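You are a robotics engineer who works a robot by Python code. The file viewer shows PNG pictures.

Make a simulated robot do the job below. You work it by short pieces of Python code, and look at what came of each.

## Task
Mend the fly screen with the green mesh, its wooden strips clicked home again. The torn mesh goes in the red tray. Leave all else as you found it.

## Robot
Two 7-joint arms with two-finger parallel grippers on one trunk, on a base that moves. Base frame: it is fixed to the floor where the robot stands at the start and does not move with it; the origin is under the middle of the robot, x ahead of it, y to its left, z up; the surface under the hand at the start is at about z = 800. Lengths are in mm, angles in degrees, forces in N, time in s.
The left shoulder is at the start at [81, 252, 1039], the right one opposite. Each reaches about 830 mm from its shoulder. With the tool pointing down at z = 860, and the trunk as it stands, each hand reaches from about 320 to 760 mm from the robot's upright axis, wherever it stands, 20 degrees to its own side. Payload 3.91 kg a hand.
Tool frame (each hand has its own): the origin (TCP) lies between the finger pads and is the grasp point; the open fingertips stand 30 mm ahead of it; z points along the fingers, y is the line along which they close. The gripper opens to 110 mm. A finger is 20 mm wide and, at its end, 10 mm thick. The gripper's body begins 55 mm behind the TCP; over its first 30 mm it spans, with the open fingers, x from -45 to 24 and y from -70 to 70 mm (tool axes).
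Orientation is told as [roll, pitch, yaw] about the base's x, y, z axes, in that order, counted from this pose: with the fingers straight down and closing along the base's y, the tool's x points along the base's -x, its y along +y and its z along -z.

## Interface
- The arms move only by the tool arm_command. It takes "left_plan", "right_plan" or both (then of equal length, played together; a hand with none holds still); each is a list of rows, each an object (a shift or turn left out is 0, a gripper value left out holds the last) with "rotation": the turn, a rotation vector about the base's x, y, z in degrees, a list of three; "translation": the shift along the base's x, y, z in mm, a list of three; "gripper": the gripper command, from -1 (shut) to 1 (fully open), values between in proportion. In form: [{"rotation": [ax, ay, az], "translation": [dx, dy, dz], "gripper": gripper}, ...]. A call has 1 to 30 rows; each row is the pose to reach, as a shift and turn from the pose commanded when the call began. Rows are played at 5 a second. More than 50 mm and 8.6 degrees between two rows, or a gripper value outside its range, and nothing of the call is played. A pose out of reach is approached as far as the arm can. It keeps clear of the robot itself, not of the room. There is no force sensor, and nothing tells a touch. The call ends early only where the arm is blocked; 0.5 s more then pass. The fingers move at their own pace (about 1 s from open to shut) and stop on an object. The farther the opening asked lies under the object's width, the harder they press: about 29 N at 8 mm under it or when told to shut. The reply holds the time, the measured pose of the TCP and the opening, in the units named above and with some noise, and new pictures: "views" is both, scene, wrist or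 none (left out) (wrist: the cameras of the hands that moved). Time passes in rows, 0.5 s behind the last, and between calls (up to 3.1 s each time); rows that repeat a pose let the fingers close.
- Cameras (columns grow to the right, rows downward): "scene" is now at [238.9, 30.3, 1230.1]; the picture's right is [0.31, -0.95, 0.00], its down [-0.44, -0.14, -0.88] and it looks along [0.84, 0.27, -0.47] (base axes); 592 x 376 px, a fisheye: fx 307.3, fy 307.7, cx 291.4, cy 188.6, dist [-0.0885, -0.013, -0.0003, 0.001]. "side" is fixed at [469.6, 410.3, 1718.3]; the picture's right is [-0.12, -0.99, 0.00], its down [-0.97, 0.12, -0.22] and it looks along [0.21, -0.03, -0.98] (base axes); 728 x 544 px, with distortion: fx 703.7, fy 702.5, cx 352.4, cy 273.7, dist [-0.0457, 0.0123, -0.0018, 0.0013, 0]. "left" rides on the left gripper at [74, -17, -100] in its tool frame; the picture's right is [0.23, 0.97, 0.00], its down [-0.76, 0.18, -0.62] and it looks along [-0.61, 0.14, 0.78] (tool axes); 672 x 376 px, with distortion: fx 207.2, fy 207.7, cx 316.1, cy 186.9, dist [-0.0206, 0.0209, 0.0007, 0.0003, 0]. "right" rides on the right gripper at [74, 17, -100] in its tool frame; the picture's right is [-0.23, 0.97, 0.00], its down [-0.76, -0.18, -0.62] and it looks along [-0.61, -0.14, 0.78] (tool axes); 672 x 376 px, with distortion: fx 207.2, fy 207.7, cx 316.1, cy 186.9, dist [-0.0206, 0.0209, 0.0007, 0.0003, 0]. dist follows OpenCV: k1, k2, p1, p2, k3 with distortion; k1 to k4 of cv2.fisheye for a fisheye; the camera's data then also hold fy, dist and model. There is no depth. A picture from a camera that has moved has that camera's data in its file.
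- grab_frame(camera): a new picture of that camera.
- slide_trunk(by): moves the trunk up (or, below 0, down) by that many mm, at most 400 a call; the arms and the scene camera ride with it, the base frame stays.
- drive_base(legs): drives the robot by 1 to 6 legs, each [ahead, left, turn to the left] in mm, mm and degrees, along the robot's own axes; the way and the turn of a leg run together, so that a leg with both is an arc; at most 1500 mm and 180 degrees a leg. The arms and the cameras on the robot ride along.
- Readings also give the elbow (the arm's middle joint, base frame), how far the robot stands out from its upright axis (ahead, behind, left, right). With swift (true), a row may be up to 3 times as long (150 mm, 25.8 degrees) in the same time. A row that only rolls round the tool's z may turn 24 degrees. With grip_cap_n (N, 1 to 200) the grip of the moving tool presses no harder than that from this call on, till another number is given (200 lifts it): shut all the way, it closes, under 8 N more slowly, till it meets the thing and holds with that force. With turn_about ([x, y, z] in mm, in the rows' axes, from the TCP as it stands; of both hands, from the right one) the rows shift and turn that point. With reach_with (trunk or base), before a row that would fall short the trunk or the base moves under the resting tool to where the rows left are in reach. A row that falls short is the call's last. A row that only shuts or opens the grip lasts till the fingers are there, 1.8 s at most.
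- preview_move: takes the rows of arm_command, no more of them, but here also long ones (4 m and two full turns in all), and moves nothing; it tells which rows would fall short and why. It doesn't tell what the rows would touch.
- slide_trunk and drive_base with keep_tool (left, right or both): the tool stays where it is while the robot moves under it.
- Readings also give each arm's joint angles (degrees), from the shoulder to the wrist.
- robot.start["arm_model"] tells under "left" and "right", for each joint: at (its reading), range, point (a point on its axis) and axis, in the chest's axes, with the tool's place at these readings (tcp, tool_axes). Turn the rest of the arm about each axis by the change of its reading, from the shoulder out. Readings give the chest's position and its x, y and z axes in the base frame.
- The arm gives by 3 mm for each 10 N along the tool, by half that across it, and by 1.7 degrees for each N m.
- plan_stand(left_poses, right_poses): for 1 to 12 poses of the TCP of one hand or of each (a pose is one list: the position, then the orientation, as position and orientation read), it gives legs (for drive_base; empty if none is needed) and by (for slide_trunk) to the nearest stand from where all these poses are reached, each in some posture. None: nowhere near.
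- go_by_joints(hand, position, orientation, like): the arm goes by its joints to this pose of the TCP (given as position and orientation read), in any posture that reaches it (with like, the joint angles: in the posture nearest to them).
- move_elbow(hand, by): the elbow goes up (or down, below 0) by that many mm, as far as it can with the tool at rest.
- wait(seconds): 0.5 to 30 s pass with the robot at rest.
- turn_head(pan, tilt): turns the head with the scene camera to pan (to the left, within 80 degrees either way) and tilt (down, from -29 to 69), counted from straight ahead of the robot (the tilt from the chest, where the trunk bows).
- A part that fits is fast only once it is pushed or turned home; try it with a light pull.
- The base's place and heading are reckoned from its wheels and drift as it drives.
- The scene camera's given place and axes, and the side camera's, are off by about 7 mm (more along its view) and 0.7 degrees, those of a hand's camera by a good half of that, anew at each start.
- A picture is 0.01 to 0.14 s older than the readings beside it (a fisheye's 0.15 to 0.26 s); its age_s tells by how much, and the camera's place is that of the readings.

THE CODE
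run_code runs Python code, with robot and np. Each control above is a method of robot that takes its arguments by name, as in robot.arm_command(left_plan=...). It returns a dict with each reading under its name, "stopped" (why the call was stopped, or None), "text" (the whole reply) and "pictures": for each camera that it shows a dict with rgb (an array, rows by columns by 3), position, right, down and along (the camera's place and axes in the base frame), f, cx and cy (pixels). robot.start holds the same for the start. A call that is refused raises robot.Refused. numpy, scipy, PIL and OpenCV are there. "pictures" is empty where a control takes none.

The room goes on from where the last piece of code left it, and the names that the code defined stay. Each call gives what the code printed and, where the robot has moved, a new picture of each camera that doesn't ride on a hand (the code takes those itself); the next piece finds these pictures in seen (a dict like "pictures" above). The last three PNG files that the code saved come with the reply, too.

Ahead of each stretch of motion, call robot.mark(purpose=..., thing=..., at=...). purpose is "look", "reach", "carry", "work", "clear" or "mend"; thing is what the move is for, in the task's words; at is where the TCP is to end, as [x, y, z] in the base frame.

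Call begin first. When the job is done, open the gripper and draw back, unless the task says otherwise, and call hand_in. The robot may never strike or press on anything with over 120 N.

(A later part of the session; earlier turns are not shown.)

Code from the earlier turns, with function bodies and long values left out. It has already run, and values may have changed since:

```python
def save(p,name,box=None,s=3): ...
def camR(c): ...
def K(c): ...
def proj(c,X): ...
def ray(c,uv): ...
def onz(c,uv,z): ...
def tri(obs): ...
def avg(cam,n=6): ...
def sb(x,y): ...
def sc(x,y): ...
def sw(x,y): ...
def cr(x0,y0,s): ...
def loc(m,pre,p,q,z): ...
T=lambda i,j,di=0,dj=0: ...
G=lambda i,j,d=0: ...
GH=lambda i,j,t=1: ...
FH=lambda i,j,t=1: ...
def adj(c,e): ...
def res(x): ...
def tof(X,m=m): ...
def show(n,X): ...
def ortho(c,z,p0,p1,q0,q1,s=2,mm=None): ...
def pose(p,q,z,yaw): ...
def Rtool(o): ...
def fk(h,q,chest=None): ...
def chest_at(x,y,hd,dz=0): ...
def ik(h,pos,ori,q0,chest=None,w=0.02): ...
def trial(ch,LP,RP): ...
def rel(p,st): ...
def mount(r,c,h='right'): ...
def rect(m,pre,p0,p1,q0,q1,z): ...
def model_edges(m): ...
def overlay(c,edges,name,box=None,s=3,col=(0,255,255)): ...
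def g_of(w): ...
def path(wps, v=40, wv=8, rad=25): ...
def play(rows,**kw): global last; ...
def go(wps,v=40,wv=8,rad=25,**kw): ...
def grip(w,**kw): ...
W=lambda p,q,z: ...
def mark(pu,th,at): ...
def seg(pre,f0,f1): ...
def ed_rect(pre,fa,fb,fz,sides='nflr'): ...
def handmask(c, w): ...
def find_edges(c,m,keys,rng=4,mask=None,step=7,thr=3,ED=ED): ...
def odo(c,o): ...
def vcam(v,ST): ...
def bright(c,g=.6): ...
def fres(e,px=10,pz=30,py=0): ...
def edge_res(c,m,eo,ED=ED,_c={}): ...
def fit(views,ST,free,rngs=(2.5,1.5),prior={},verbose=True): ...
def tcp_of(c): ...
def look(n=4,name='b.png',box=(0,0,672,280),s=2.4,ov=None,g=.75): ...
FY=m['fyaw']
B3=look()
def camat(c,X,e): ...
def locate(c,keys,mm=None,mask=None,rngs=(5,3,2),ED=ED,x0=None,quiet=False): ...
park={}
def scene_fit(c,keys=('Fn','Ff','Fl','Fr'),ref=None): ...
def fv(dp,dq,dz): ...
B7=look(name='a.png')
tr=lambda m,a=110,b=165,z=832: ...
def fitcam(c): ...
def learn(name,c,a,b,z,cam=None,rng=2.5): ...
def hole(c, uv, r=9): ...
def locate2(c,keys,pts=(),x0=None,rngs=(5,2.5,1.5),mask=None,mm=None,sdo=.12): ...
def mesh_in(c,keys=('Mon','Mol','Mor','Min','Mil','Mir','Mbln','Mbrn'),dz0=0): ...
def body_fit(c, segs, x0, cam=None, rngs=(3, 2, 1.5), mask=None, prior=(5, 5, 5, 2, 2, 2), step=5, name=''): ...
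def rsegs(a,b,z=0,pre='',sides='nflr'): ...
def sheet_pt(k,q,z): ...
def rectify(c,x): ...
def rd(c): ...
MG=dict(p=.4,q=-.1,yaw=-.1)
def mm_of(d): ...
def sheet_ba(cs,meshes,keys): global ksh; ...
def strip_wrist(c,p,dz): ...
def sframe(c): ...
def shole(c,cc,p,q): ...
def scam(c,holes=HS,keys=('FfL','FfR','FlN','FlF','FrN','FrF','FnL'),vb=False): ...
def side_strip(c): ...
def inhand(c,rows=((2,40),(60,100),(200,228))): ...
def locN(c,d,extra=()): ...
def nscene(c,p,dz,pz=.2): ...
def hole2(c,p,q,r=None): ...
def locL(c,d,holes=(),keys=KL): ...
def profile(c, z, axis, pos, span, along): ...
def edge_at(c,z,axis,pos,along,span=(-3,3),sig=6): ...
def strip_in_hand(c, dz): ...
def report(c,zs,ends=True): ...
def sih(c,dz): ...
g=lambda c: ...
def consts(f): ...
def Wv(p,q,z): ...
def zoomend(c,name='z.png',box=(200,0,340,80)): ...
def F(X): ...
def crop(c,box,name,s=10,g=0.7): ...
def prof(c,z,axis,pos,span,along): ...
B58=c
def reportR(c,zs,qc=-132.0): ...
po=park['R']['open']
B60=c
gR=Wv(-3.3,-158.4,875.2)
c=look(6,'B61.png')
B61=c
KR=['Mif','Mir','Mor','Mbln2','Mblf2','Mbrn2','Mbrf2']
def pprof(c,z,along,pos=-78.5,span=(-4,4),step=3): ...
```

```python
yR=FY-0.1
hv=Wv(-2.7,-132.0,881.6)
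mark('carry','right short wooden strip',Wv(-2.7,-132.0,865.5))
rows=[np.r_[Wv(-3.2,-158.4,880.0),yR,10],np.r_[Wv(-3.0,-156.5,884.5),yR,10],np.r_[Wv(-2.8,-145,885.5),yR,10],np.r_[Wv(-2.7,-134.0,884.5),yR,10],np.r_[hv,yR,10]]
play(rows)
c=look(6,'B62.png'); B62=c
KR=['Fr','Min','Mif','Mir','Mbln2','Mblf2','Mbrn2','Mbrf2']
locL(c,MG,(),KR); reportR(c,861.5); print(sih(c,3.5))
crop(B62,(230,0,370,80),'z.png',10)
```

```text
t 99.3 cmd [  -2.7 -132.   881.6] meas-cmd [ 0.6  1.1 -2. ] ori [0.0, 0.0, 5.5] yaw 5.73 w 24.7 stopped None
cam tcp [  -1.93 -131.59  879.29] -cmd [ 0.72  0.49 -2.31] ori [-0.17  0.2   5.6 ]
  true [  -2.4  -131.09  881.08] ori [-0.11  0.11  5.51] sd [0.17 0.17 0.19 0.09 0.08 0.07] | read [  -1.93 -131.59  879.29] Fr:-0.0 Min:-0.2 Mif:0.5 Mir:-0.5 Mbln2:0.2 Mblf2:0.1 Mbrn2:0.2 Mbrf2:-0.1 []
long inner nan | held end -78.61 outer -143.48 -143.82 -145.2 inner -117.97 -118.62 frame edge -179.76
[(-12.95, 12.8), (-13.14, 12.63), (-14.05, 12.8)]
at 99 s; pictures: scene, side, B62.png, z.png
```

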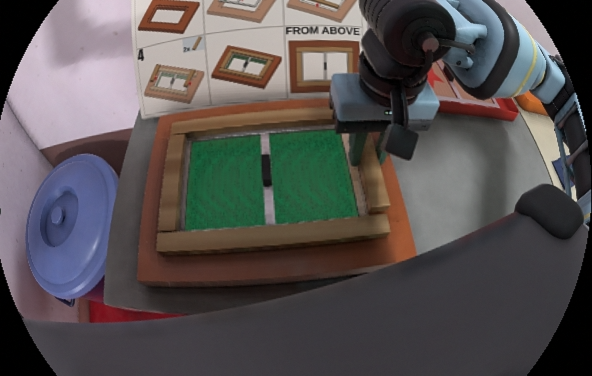

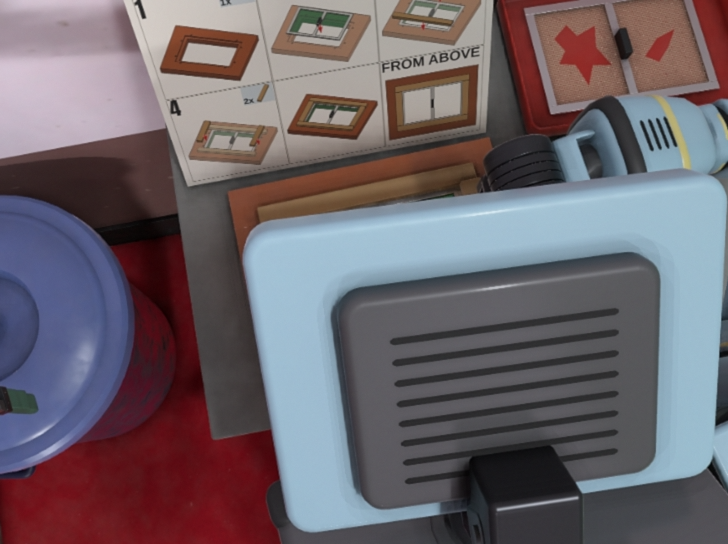

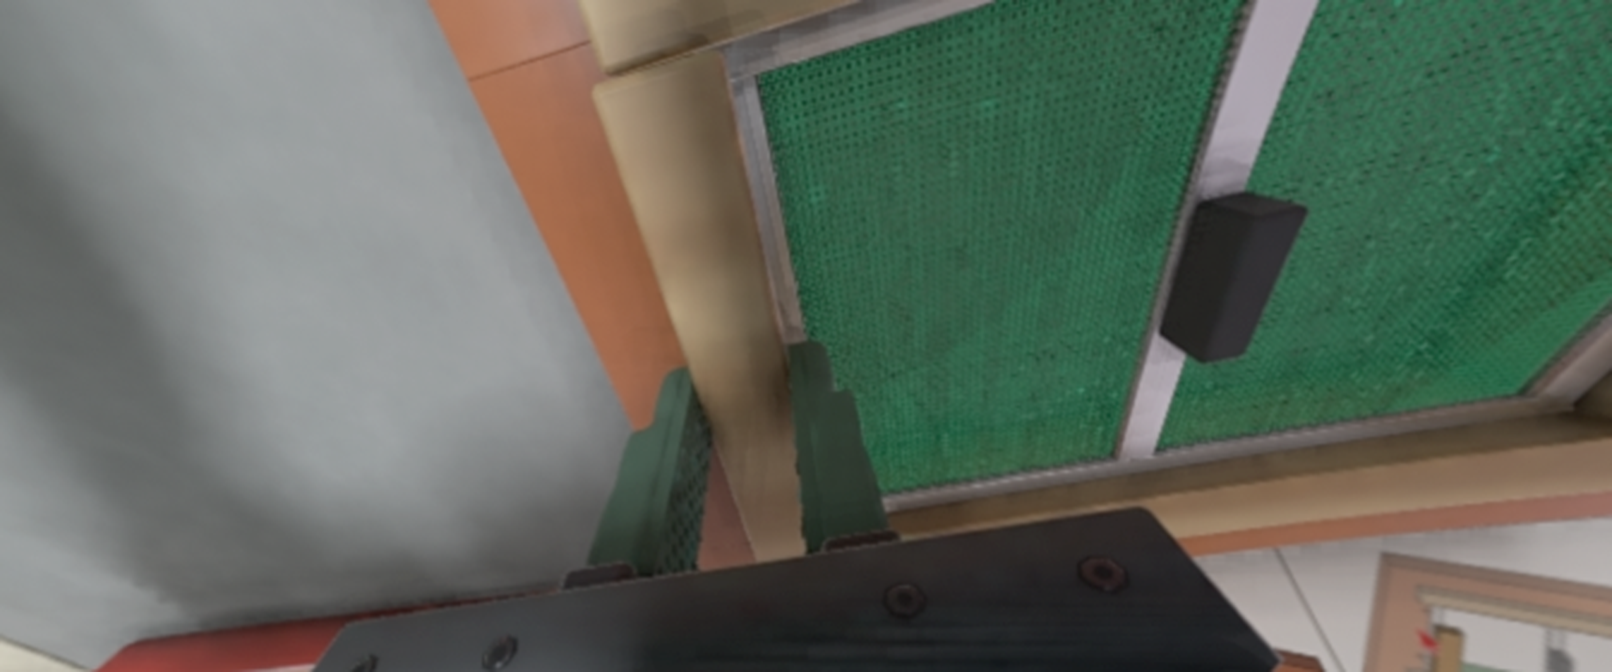

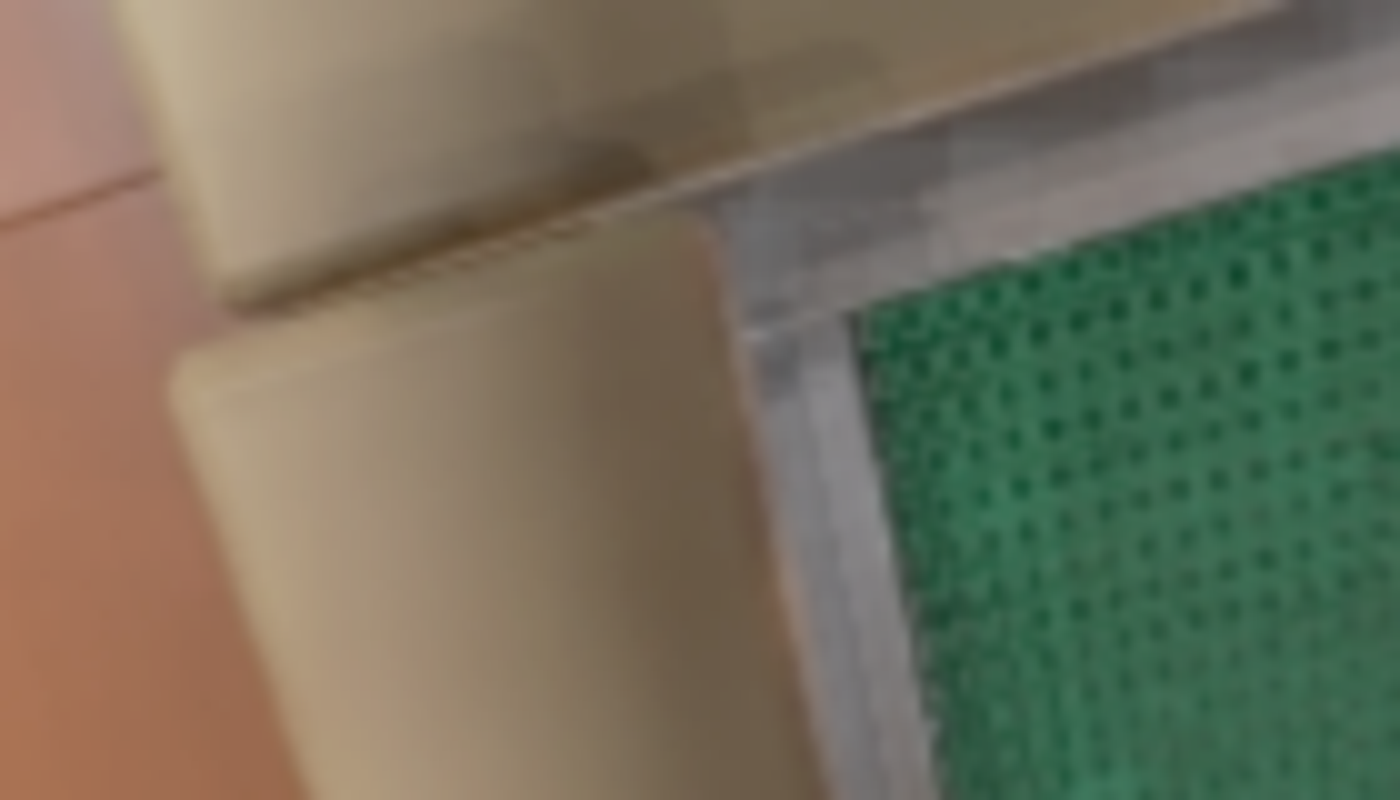

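```python
for nm,c_,z_,al in [('long',B62,845.0,(-117,-104)),('long2',B62,845.0,(-108,-100)),('gap',B62,845.0,(-142,-128))]:
    s_,pr=pprof(c_,z_,al)
    print(nm, edge_at(c_,z_,'p',-78.5,al,(-2,2)))
    print('  ',' '.join('%.1f:%.0f'%(a_,b_) for a_,b_ in zip(s_[::5],pr.sum(1)[::5]) if b_==b_))
print('B7 long', edge_at(B7,845,'p',-78.5,(-117,-111),(-2,2)))
s_,pr=pprof(B7,845,(-117,-112)); print('  ',' '.join('%.1f:%.0f'%(a_,b_) for a_,b_ in zip(s_[::5],pr.sum(1)[::5]) if b_==b_))
# outer side of held strip vs. seat reference, at its true height
for nm,c_,z_ in [('B7',B7,845.0),('B62',B62,860.8)]:
    print(nm,[edge_at(c_,z_,'q',-144.5,al,(-2.5,2.5)) for al in ((-74,-62),(-60,-40),(-40,-20),(40,60),(60,75))], [edge_at(c_,z_,'q',-118.3,al,(-2,2)) for al in ((-74,-62),(-60,-40),(-40,-20))],
      'long end',edge_at(c_,845,'q',-145,(-86,-81),(-2.5,2.5)))
```

```text
long -78.88
   -82.2:269 -82.0:270 -81.8:270 -81.5:271 -81.2:272 -81.0:278 -80.8:283 -80.5:284 -80.3:283 -80.0:286 -79.8:297 -79.5:315 -79.3:322 -79.0:297 -78.8:261 -78.5:246 -78.3:246 -78.0:252 -77.8:257 -77.5:262 -77.3:266 -77.0:269 -76.8:272 -76.5:278 -76.3:286 -76.0:292 -75.8:294 -75.5:293 -75.3:294 -75.0:300 -74.8:312
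long2 -78.88
   -81.2:291 -81.0:293 -80.8:296 -80.5:295 -80.3:292 -80.0:293 -79.8:303 -79.5:319 -79.3:325 -79.0:293 -78.8:248 -78.5:223 -78.3:223 -78.0:231 -77.8:240 -77.5:249 -77.3:256 -77.0:261 -76.8:267 -76.5:281 -76.3:302 -76.0:318 -75.8:327 -75.5:331 -75.3:332 -75.0:339 -74.8:351
gap -79.21
   -82.5:366 -82.2:365 -82.0:363 -81.8:358 -81.5:344 -81.2:319 -81.0:291 -80.8:267 -80.5:245 -80.3:223 -80.0:206 -79.8:210 -79.5:241 -79.3:271 -79.0:287 -78.8:311 -78.5:333 -78.3:346 -78.0:354 -77.8:357 -77.5:361 -77.3:367 -77.0:372 -76.8:372 -76.5:368 -76.3:366 -76.0:365 -75.8:366 -75.5:366 -75.3:367 -75.0:367 -74.8:367
B7 long nan
   -77.8:263 -77.5:220 -77.3:205 -77.0:207 -76.8:209 -76.5:210 -76.3:213 -76.0:215 -75.8:213 -75.5:211 -75.3:214 -75.0:220 -74.8:225
B7 [-144.7, -144.72, -144.83, -145.41, -145.29] [-118.31, -118.32, -118.4] long end nan
B62 [-143.53, -143.73, -143.99, -145.38, -145.47] [-117.9, -118.05, -118.59] long end -143.85
at 99 s; pictures: none, as the robot has not moved
```

```python
yR=6.2
play([np.r_[Wv(-2.2,-133.0,880.8),yR,10]])
c=look(6,'B63.png'); B63=c
locL(c,MG,(),KR); print(sih(c,3.5))
def chk(c_,z_):
    print('long',edge_at(c_,845,'p',-78.5,(-115,-102),(-2,2)),'outer-ref',np.round(np.array([edge_at(c_,z_,'q',-144.5,al,(-2.5,2.5)) for al in ((-74,-62),(-60,-40),(-40,-20),(40,60),(60,75))])-np.array([-144.7,-144.72,-144.83,-145.41,-145.29]),2),
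      'inner-ref',np.round(np.array([edge_at(c_,z_,'q',-118.3,al,(-2,2)) for al in ((-74,-62),(-60,-40),(-40,-20))])-np.array([-118.31,-118.32,-118.4]),2))
chk(c,F(c['fit'][:3])[2]-20.3)
crop(c,(230,0,370,80),'z.png',10)
```

```text
t 99.9 cmd [  -2.2 -133.   880.8] meas-cmd [ 1.5  1.5 -2.4] ori [0.0, 0.0, 6.2] yaw 6.2 w 24.7 stopped None
cam tcp [  -1.   -132.69  878.66] -cmd [ 1.16  0.43 -2.14] ori [0.01 0.11 6.26]
  true [  -1.45 -132.08  880.89] ori [0.03 0.07 6.17] sd [0.17 0.16 0.19 0.09 0.08 0.07] | read [  -1.   -132.69  878.66] Fr:0.0 Min:-0.3 Mif:0.3 Mir:-0.6 Mbln2:0.1 Mblf2:0.3 Mbrn2:0.1 Mbrf2:0.1 []
[(-12.93, 12.76), (-13.14, 12.61), (-14.03, 12.76)]
long -78.82 outer-ref [-0.49 -0.5  -0.41 -0.31 -0.31] inner-ref [-1.31 -1.27 -1.35]
at 100 s; pictures: scene, side, B63.png, z.png
```

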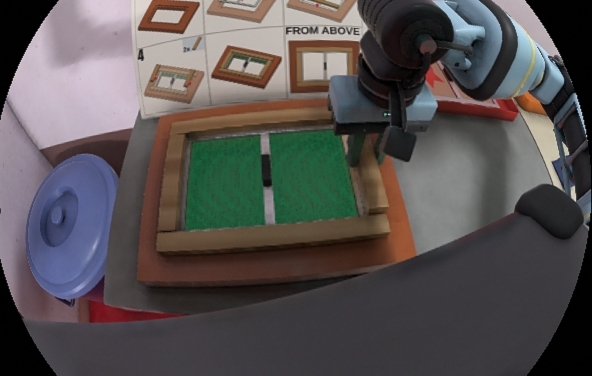

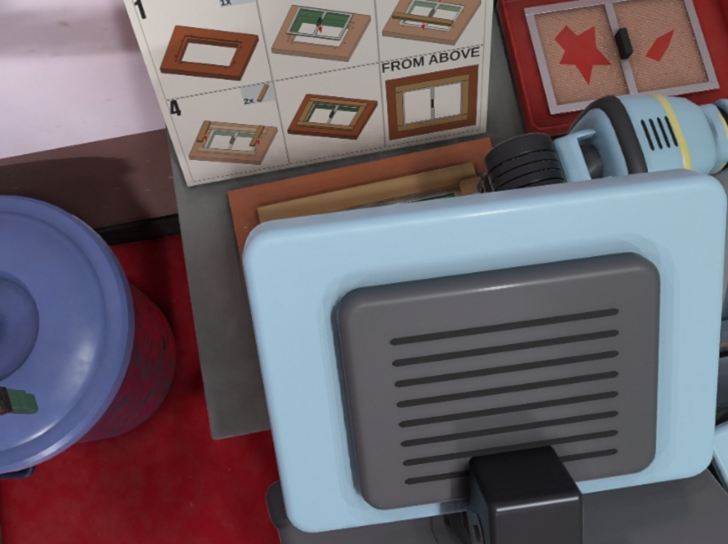

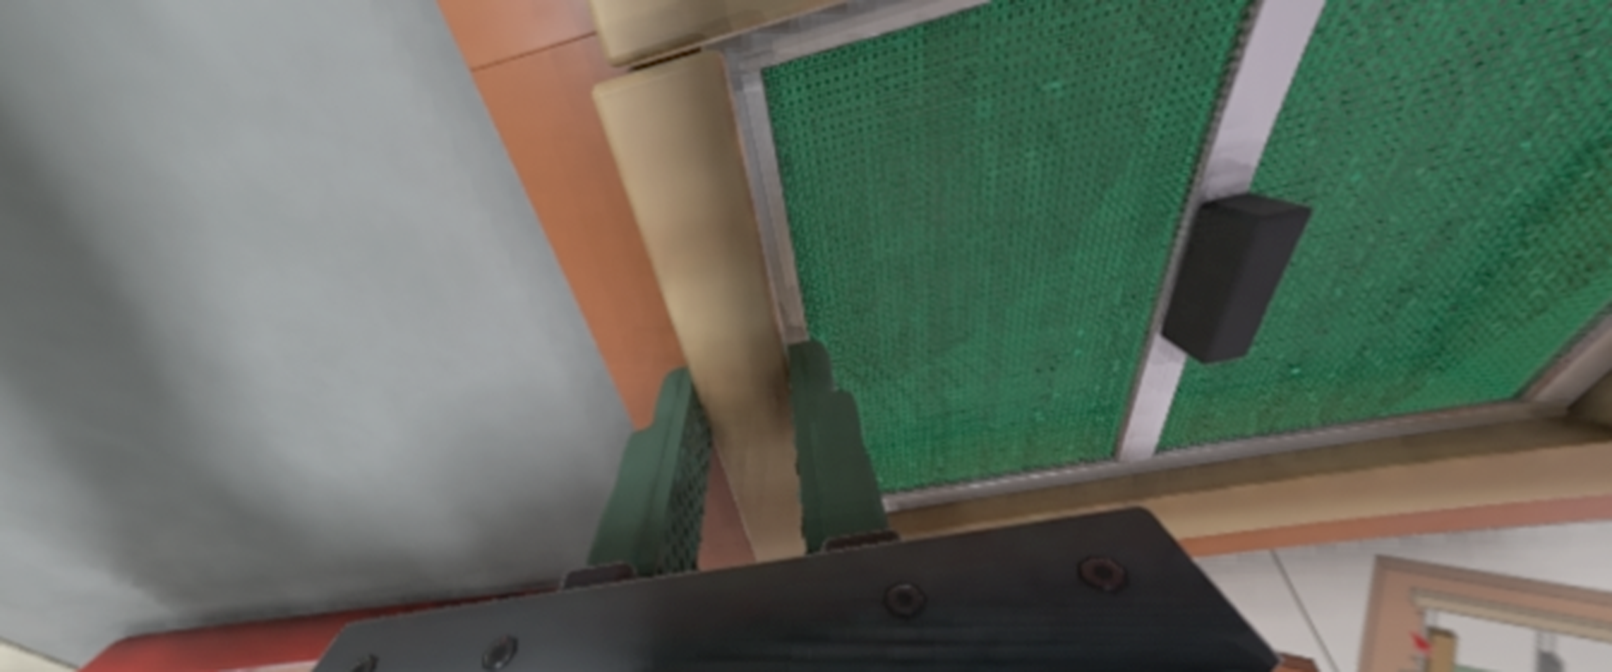

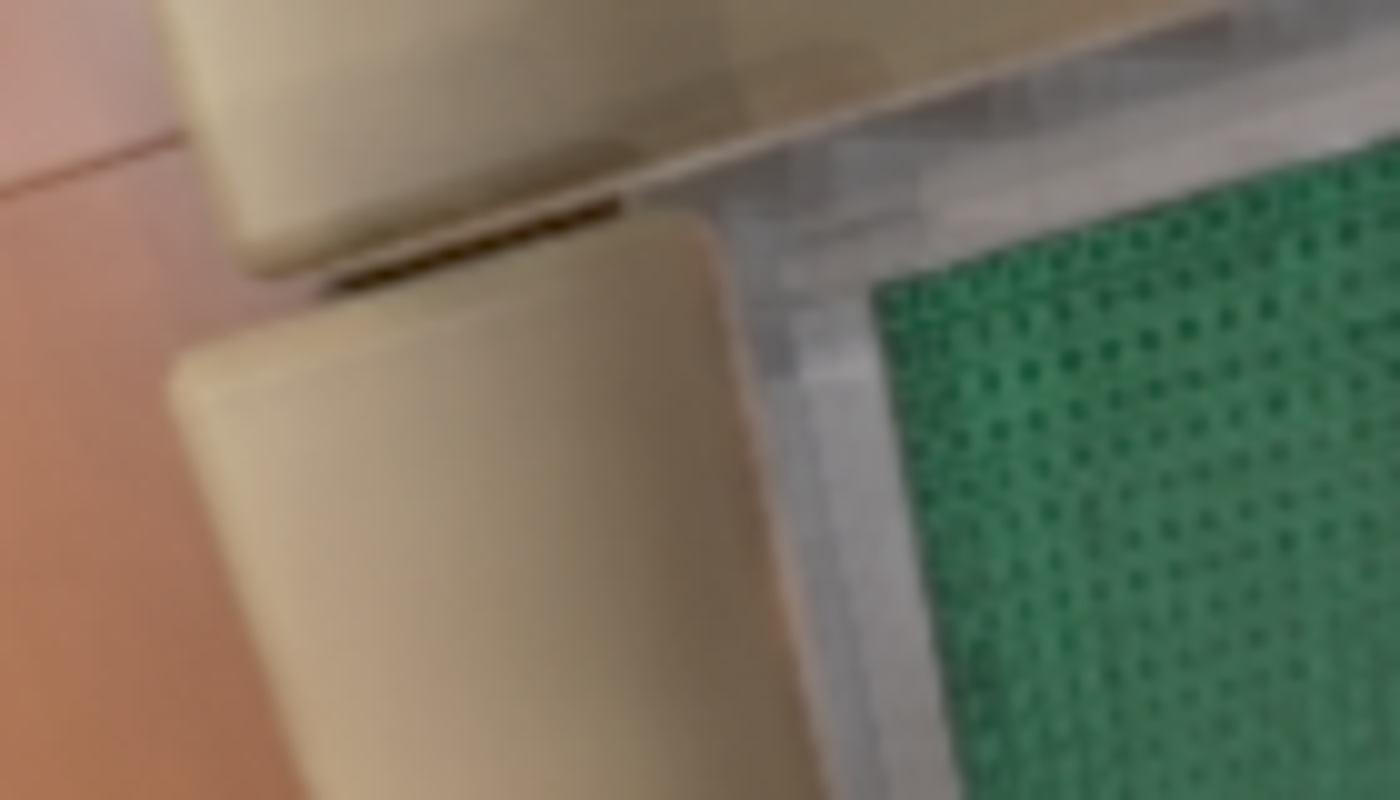

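```python
play([np.r_[Wv(-2.7,-132.7,880.3),yR-0.05,10],np.r_[Wv(-2.7,-132.7,878.7),yR-0.05,10],np.r_[Wv(-2.7,-132.7,877.0),yR-0.05,10]])
c=look(6,'B64.png'); B64=c
locL(c,MG,(),KR); print(sih(c,3.5))
chk(c,F(c['fit'][:3])[2]-20.3)
crop(c,(230,0,370,80),'z.png',10)
```

```text
t 100.7 cmd [  -2.7 -132.7  877. ] meas-cmd [ 1.   0.5 -2.1] ori [0.0, 0.2, 6.1] yaw 6.15 w 24.7 stopped None
cam tcp [  -1.51 -130.71  874.47] -cmd [ 0.98  2.1  -2.53] ori [0.02 0.1  6.11]
  true [  -1.93 -131.33  877.39] ori [0.06 0.04 6.03] sd [0.16 0.15 0.18 0.09 0.08 0.07] | read [  -1.51 -130.71  874.47] Fr:-0.0 Min:-0.2 Mif:0.3 Mir:-0.8 Mbln2:0.2 Mblf2:0.2 Mbrn2:0.1 Mbrf2:-0.1 []
[(-12.95, 12.77), (-13.16, 12.59), (-14.03, 12.77)]
long -78.89 outer-ref [0.42 0.38 0.41 0.35 0.29] inner-ref [-0.41 -0.33  0.62]
at 101 s; pictures: scene, side, B64.png, z.png
```

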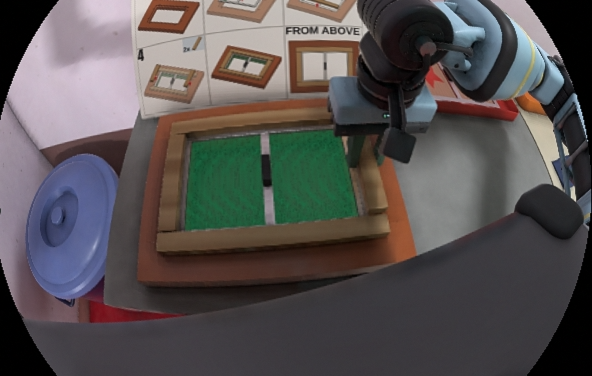

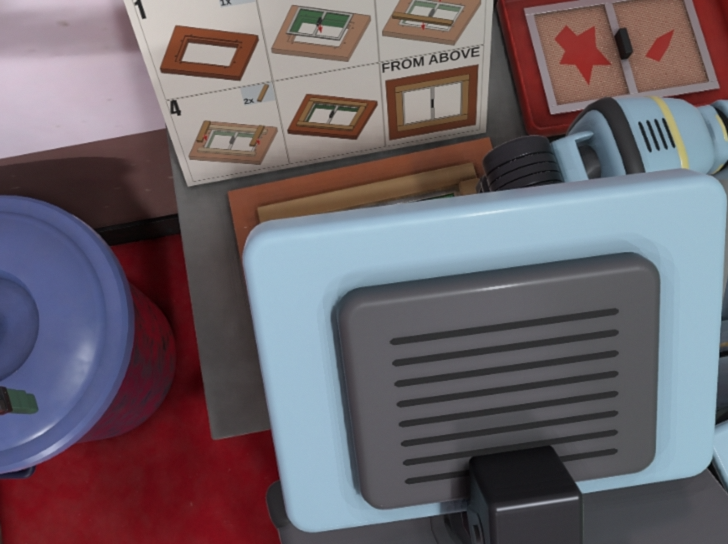

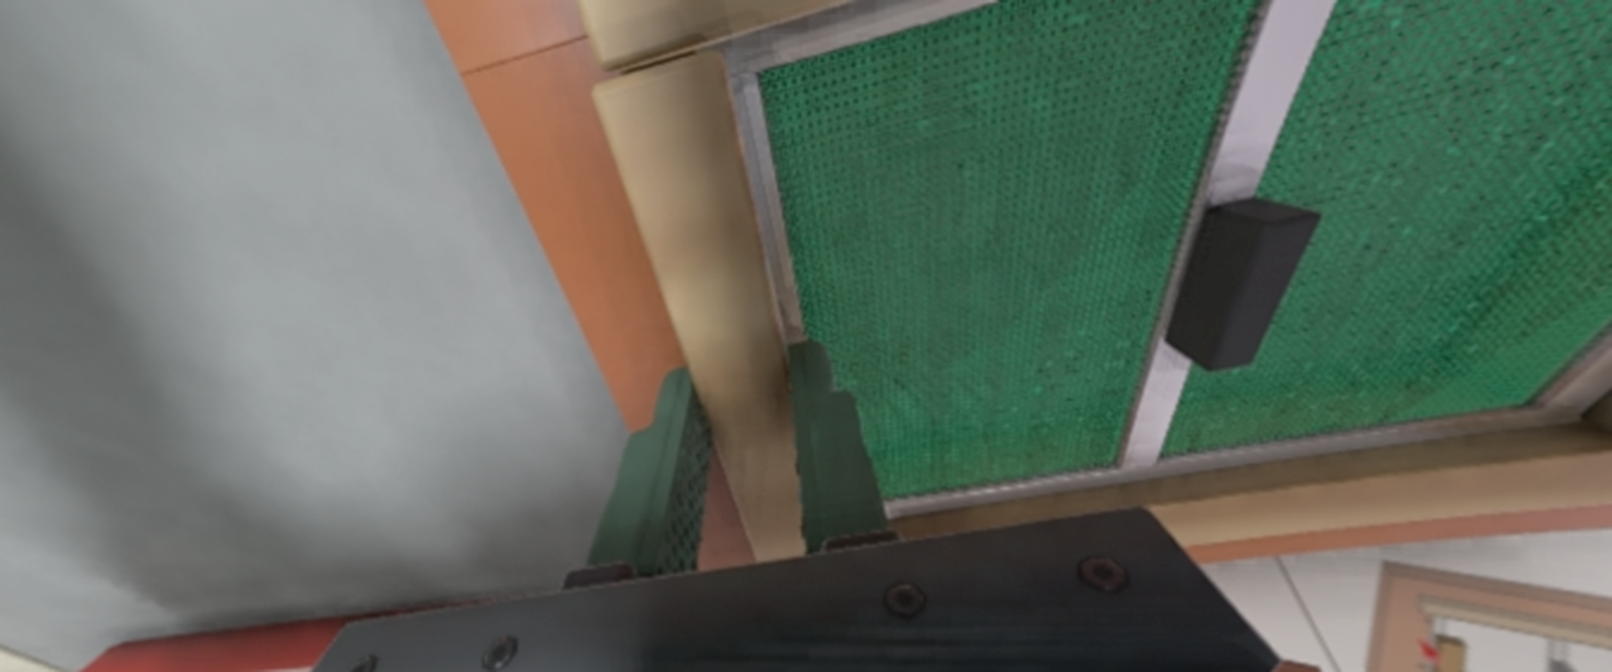

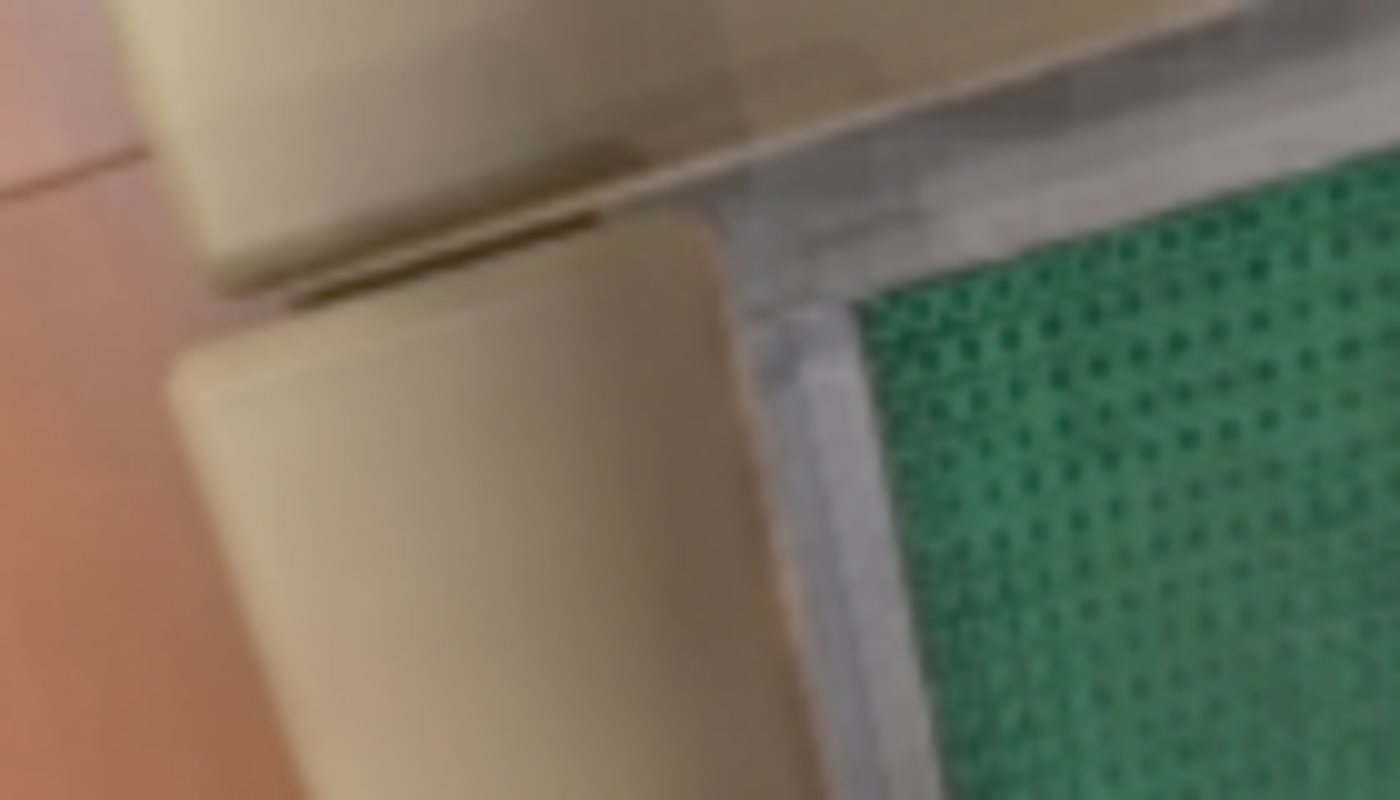

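```python
play([np.r_[Wv(-2.7,-133.2,876.0),yR-0.05,10],np.r_[Wv(-2.7,-133.2,873.5),yR-0.05,10],np.r_[Wv(-2.7,-133.2,870.5),yR-0.05,10]])
c=look(6,'B65.png'); B65=c
locL(c,MG,(),KR); print(sih(c,3.5))
chk(c,F(c['fit'][:3])[2]-20.3)
crop(c,(230,0,370,80),'z.png',10)
```

```text
t 101.6 cmd [  -2.7 -133.2  870.5] meas-cmd [ 0.4  0.4 -1.3] ori [0.0, 0.2, 6.0] yaw 6.15 w 24.7 stopped None
cam tcp [  -1.55 -132.53  867.69] -cmd [ 1.07  0.78 -2.81] ori [-0.01  0.24  6.08]
  true [  -1.88 -132.05  870.09] ori [0.08 0.13 5.94] sd [0.16 0.15 0.17 0.09 0.08 0.07] | read [  -1.55 -132.53  867.69] Fr:-0.0 Min:-0.3 Mif:0.5 Mir:-0.8 Mbln2:0.1 Mblf2:0.2 Mbrn2:0.2 Mbrf2:-0.1 []
[(-12.97, 12.71), (-13.17, 13.57), (-13.99, 12.71)]
long -78.83 outer-ref [-0.24 -0.3  -0.29 -0.38 -0.42] inner-ref [-1.09 -1.13 -0.09]
at 102 s; pictures: scene, side, B65.png, z.png
```

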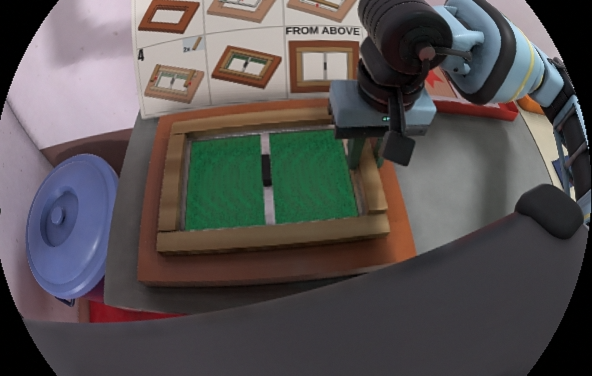

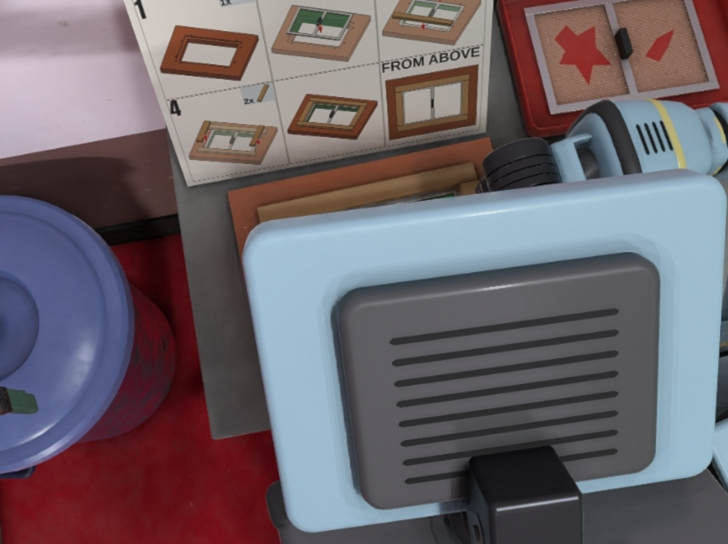

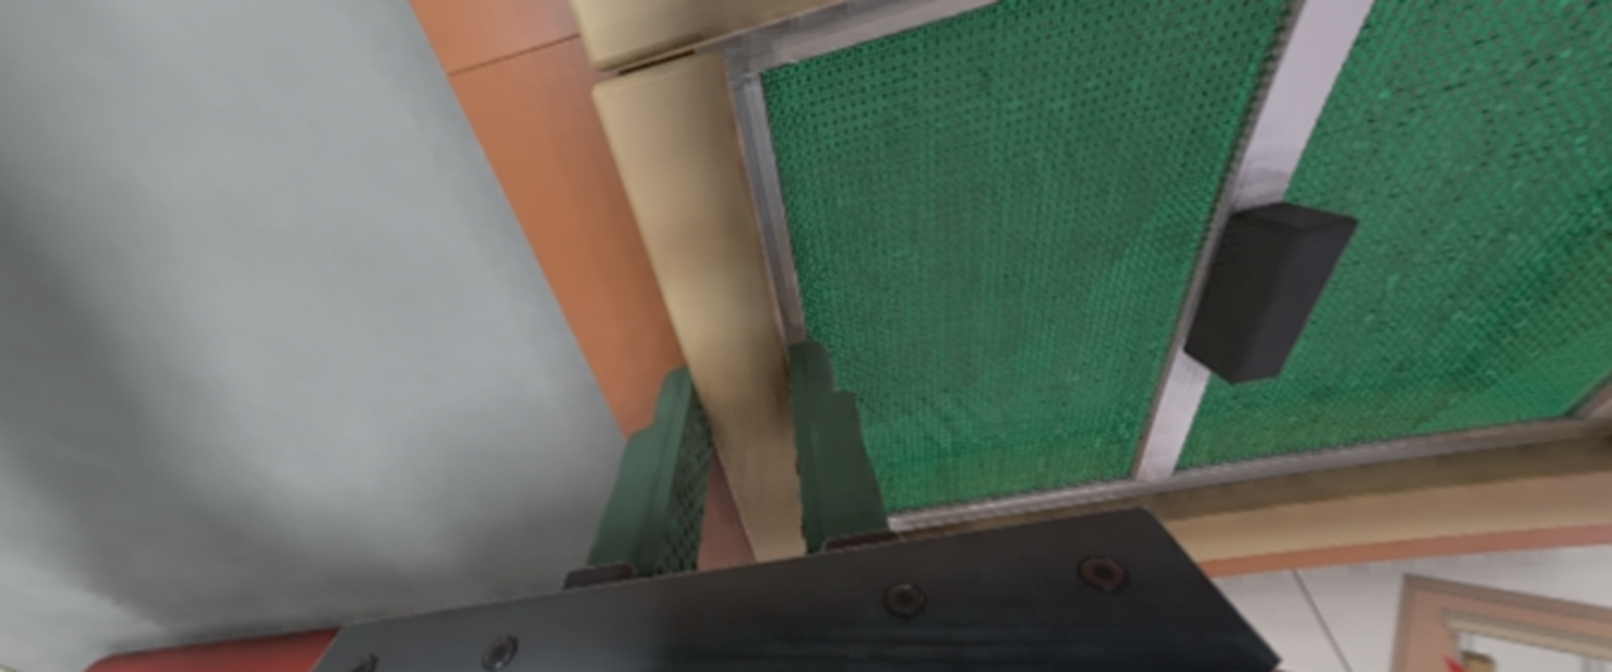

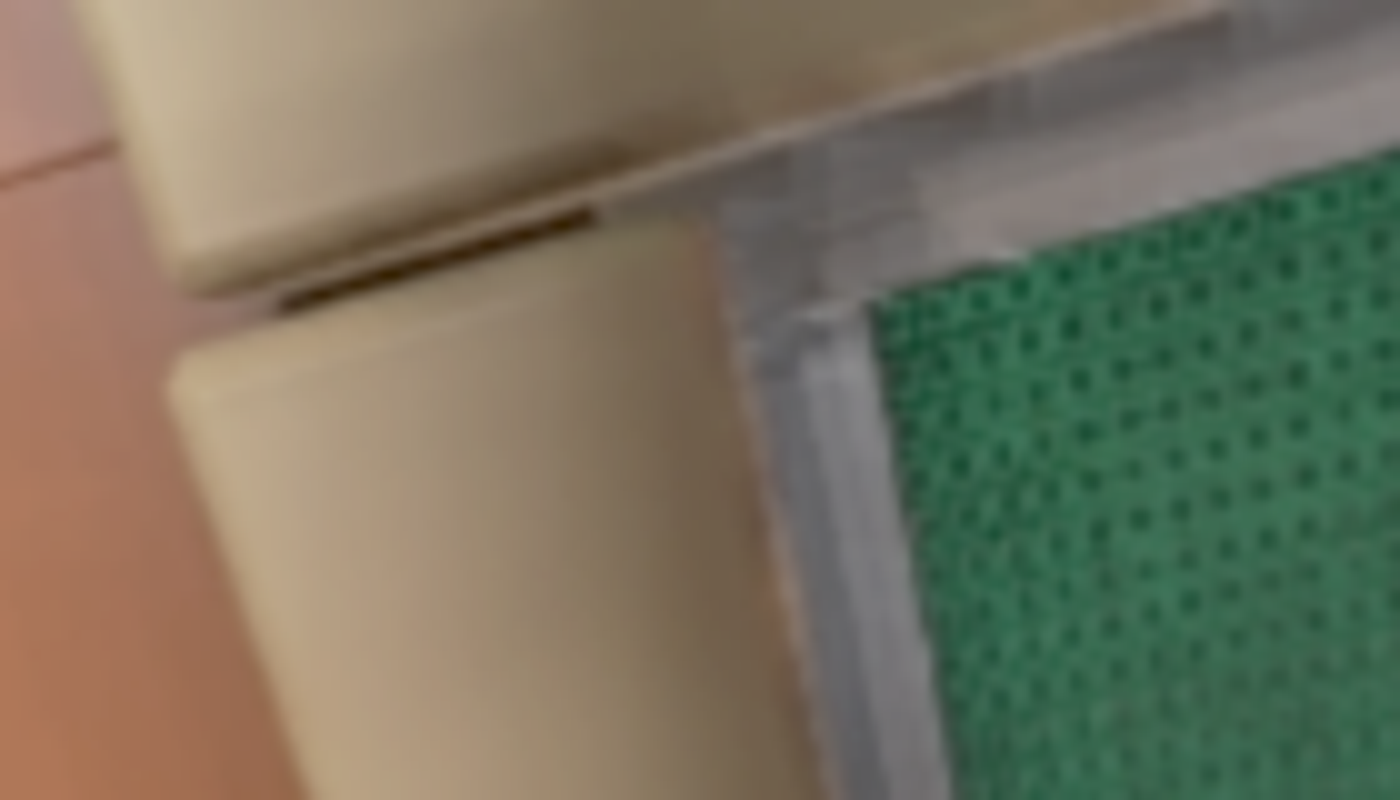

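```python
mark('work','right short wooden strip',Wv(-2.7,-133.0,865.5))
play([np.r_[Wv(-2.7,-133.1,z_),yR-0.05,10] for z_ in (867.0,863.5,860.0,857.5)])
c=look(6,'B66.png'); B66=c
locL(c,MG,(),KR); print(sih(c,3.5))
chk(c,845.0)
crop(c,(230,0,370,80),'z.png',10)
```

```text
t 102.6 cmd [  -2.7 -133.1  857.5] meas-cmd [-0.9  2.   7.1] ori [-0.1, 0.1, 6.0] yaw 6.15 w 24.7 stopped None
cam tcp [  -1.14 -131.74  865.19] -cmd [1.41 1.51 7.69] ori [-0.05  0.17  6.07]
  true [  -2.5  -131.22  865.89] ori [-0.05  0.15  6.05] sd [0.14 0.15 0.16 0.09 0.08 0.07] | read [  -1.14 -131.74  865.19] Fr:0.1 Min:-0.1 Mif:0.9 Mir:-0.5 Mbln2:0.0 Mblf2:0.1 Mbrn2:0.2 Mbrf2:-0.1 []
[(-12.98, 12.69), (-13.18, 13.52), (-14.02, 12.69)]
long -78.91 outer-ref [0.22 0.21 0.24 0.32 0.29] inner-ref [-0.49 -0.51  0.55]
at 103 s; pictures: scene, side, B66.png, z.png
```

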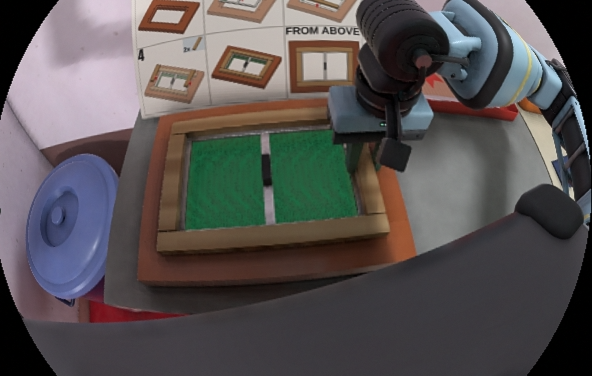

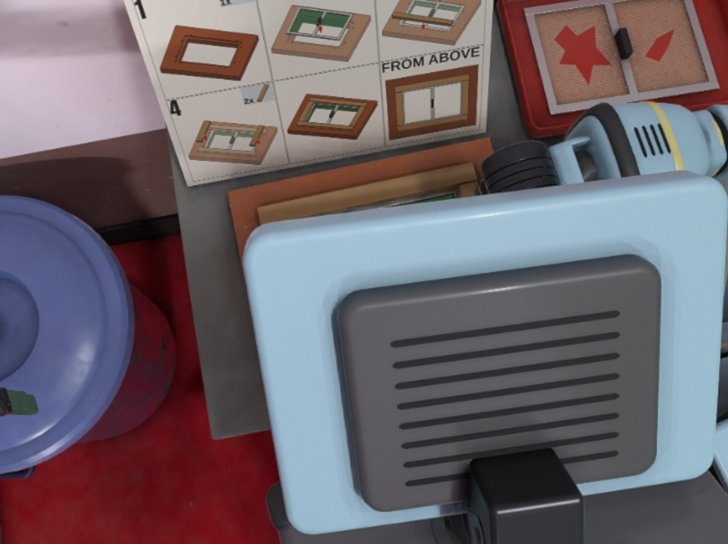

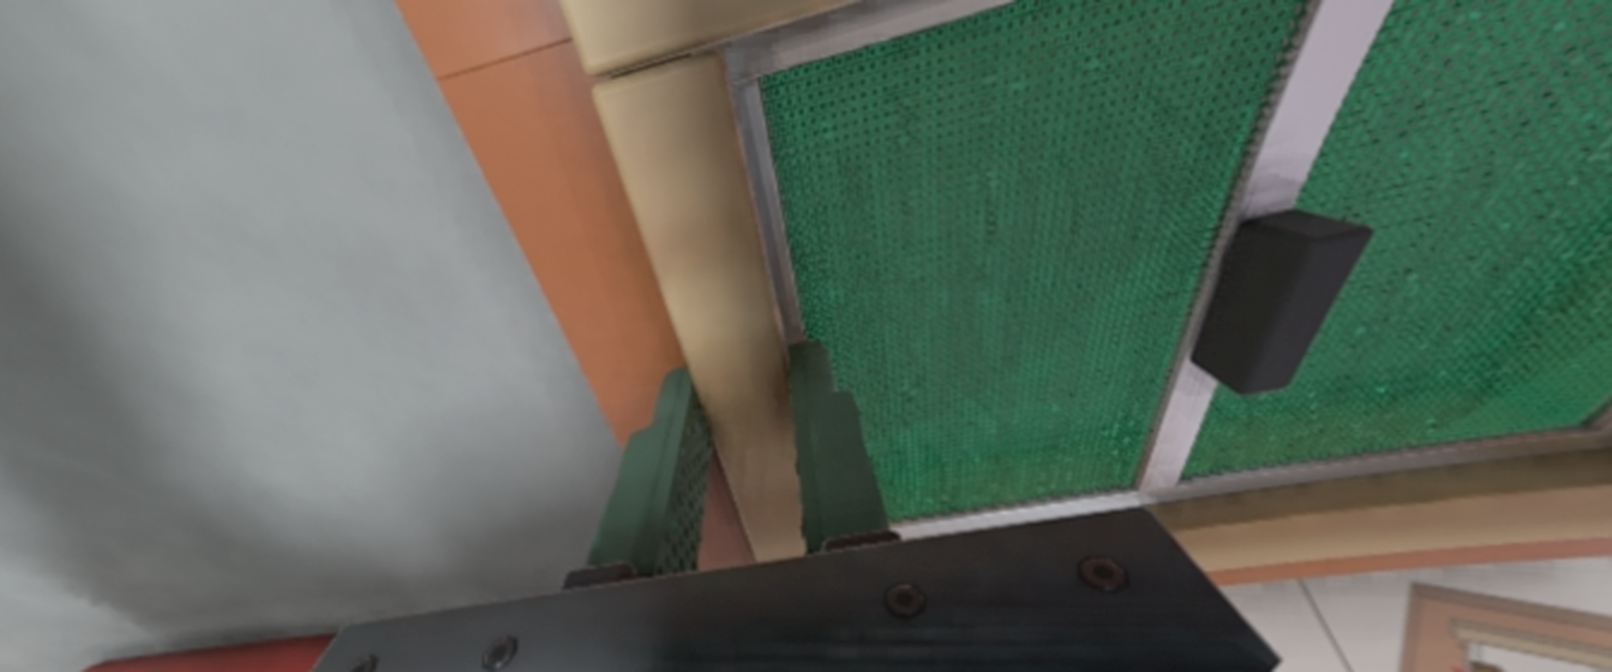

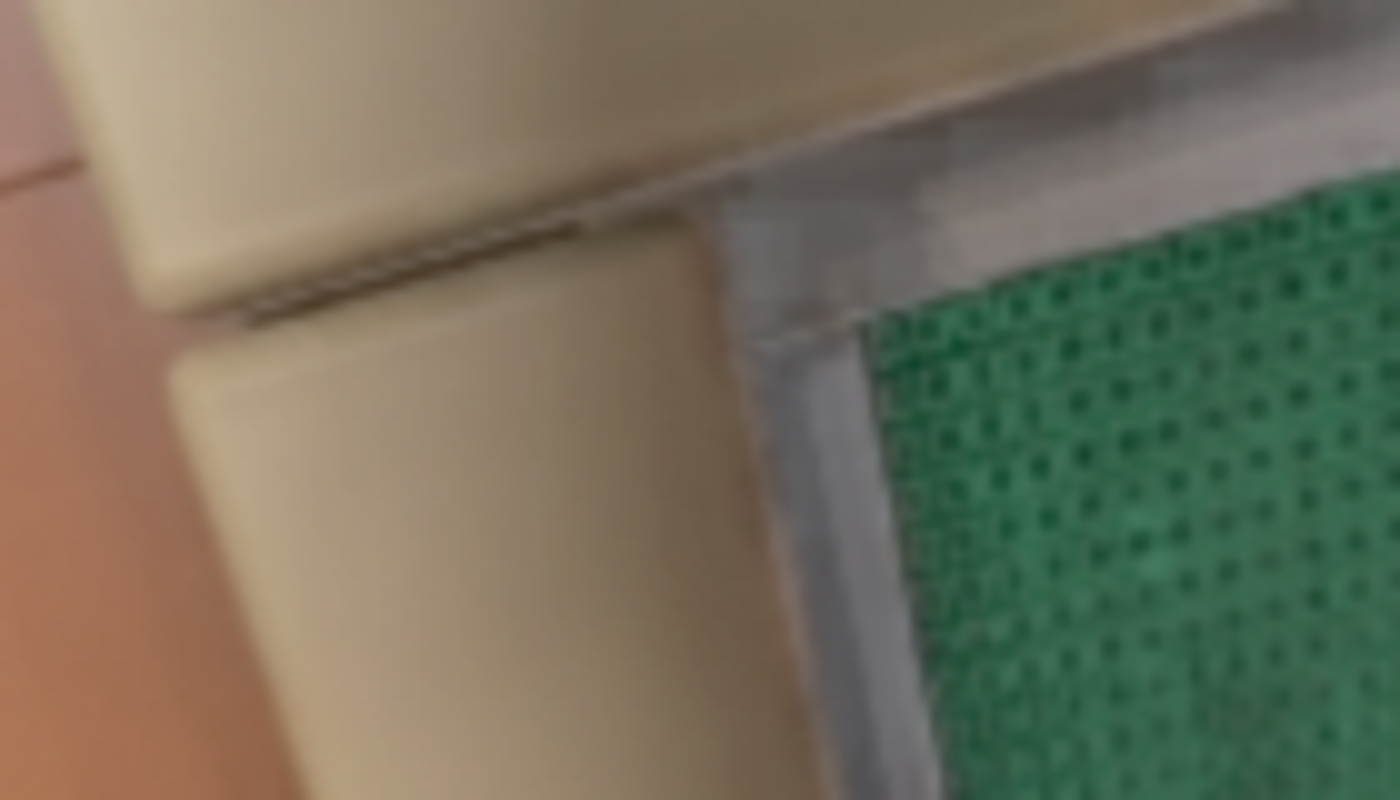

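```python
play([np.r_[Wv(-3.0,-132.8,z_),yR-0.05,10] for z_ in (863.5,867.6)])
c=look(6,'B67.png'); B67=c
locL(c,MG,(),KR); print(sih(c,3.5))
chk(c,845.0)
crop(c,(230,0,370,80),'z.png',10)
```

```text
t 103.2 cmd [  -3.  -132.8  867.6] meas-cmd [-0.5  1.6 -3. ] ori [0.0, 0.2, 6.0] yaw 6.15 w 24.7 stopped None
cam tcp [  -1.11 -131.79  865.24] -cmd [ 1.78  1.19 -2.36] ori [-0.02  0.2   6.07]
  true [  -2.48 -131.27  865.9 ] ori [-0.01  0.18  6.05] sd [0.14 0.15 0.17 0.09 0.08 0.07] | read [  -1.11 -131.79  865.24] Fr:0.1 Min:-0.1 Mif:1.1 Mir:-0.5 Mbln2:0.0 Mblf2:0.0 Mbrn2:0.2 Mbrf2:-0.1 []
[(-12.97, 12.72), (-13.16, 13.54), (-14.07, 12.72)]
long -78.89 outer-ref [0.18 0.18 0.21 0.29 0.26] inner-ref [-0.49 -0.5   0.54]
at 103 s; pictures: scene, side, B67.png, z.png
```

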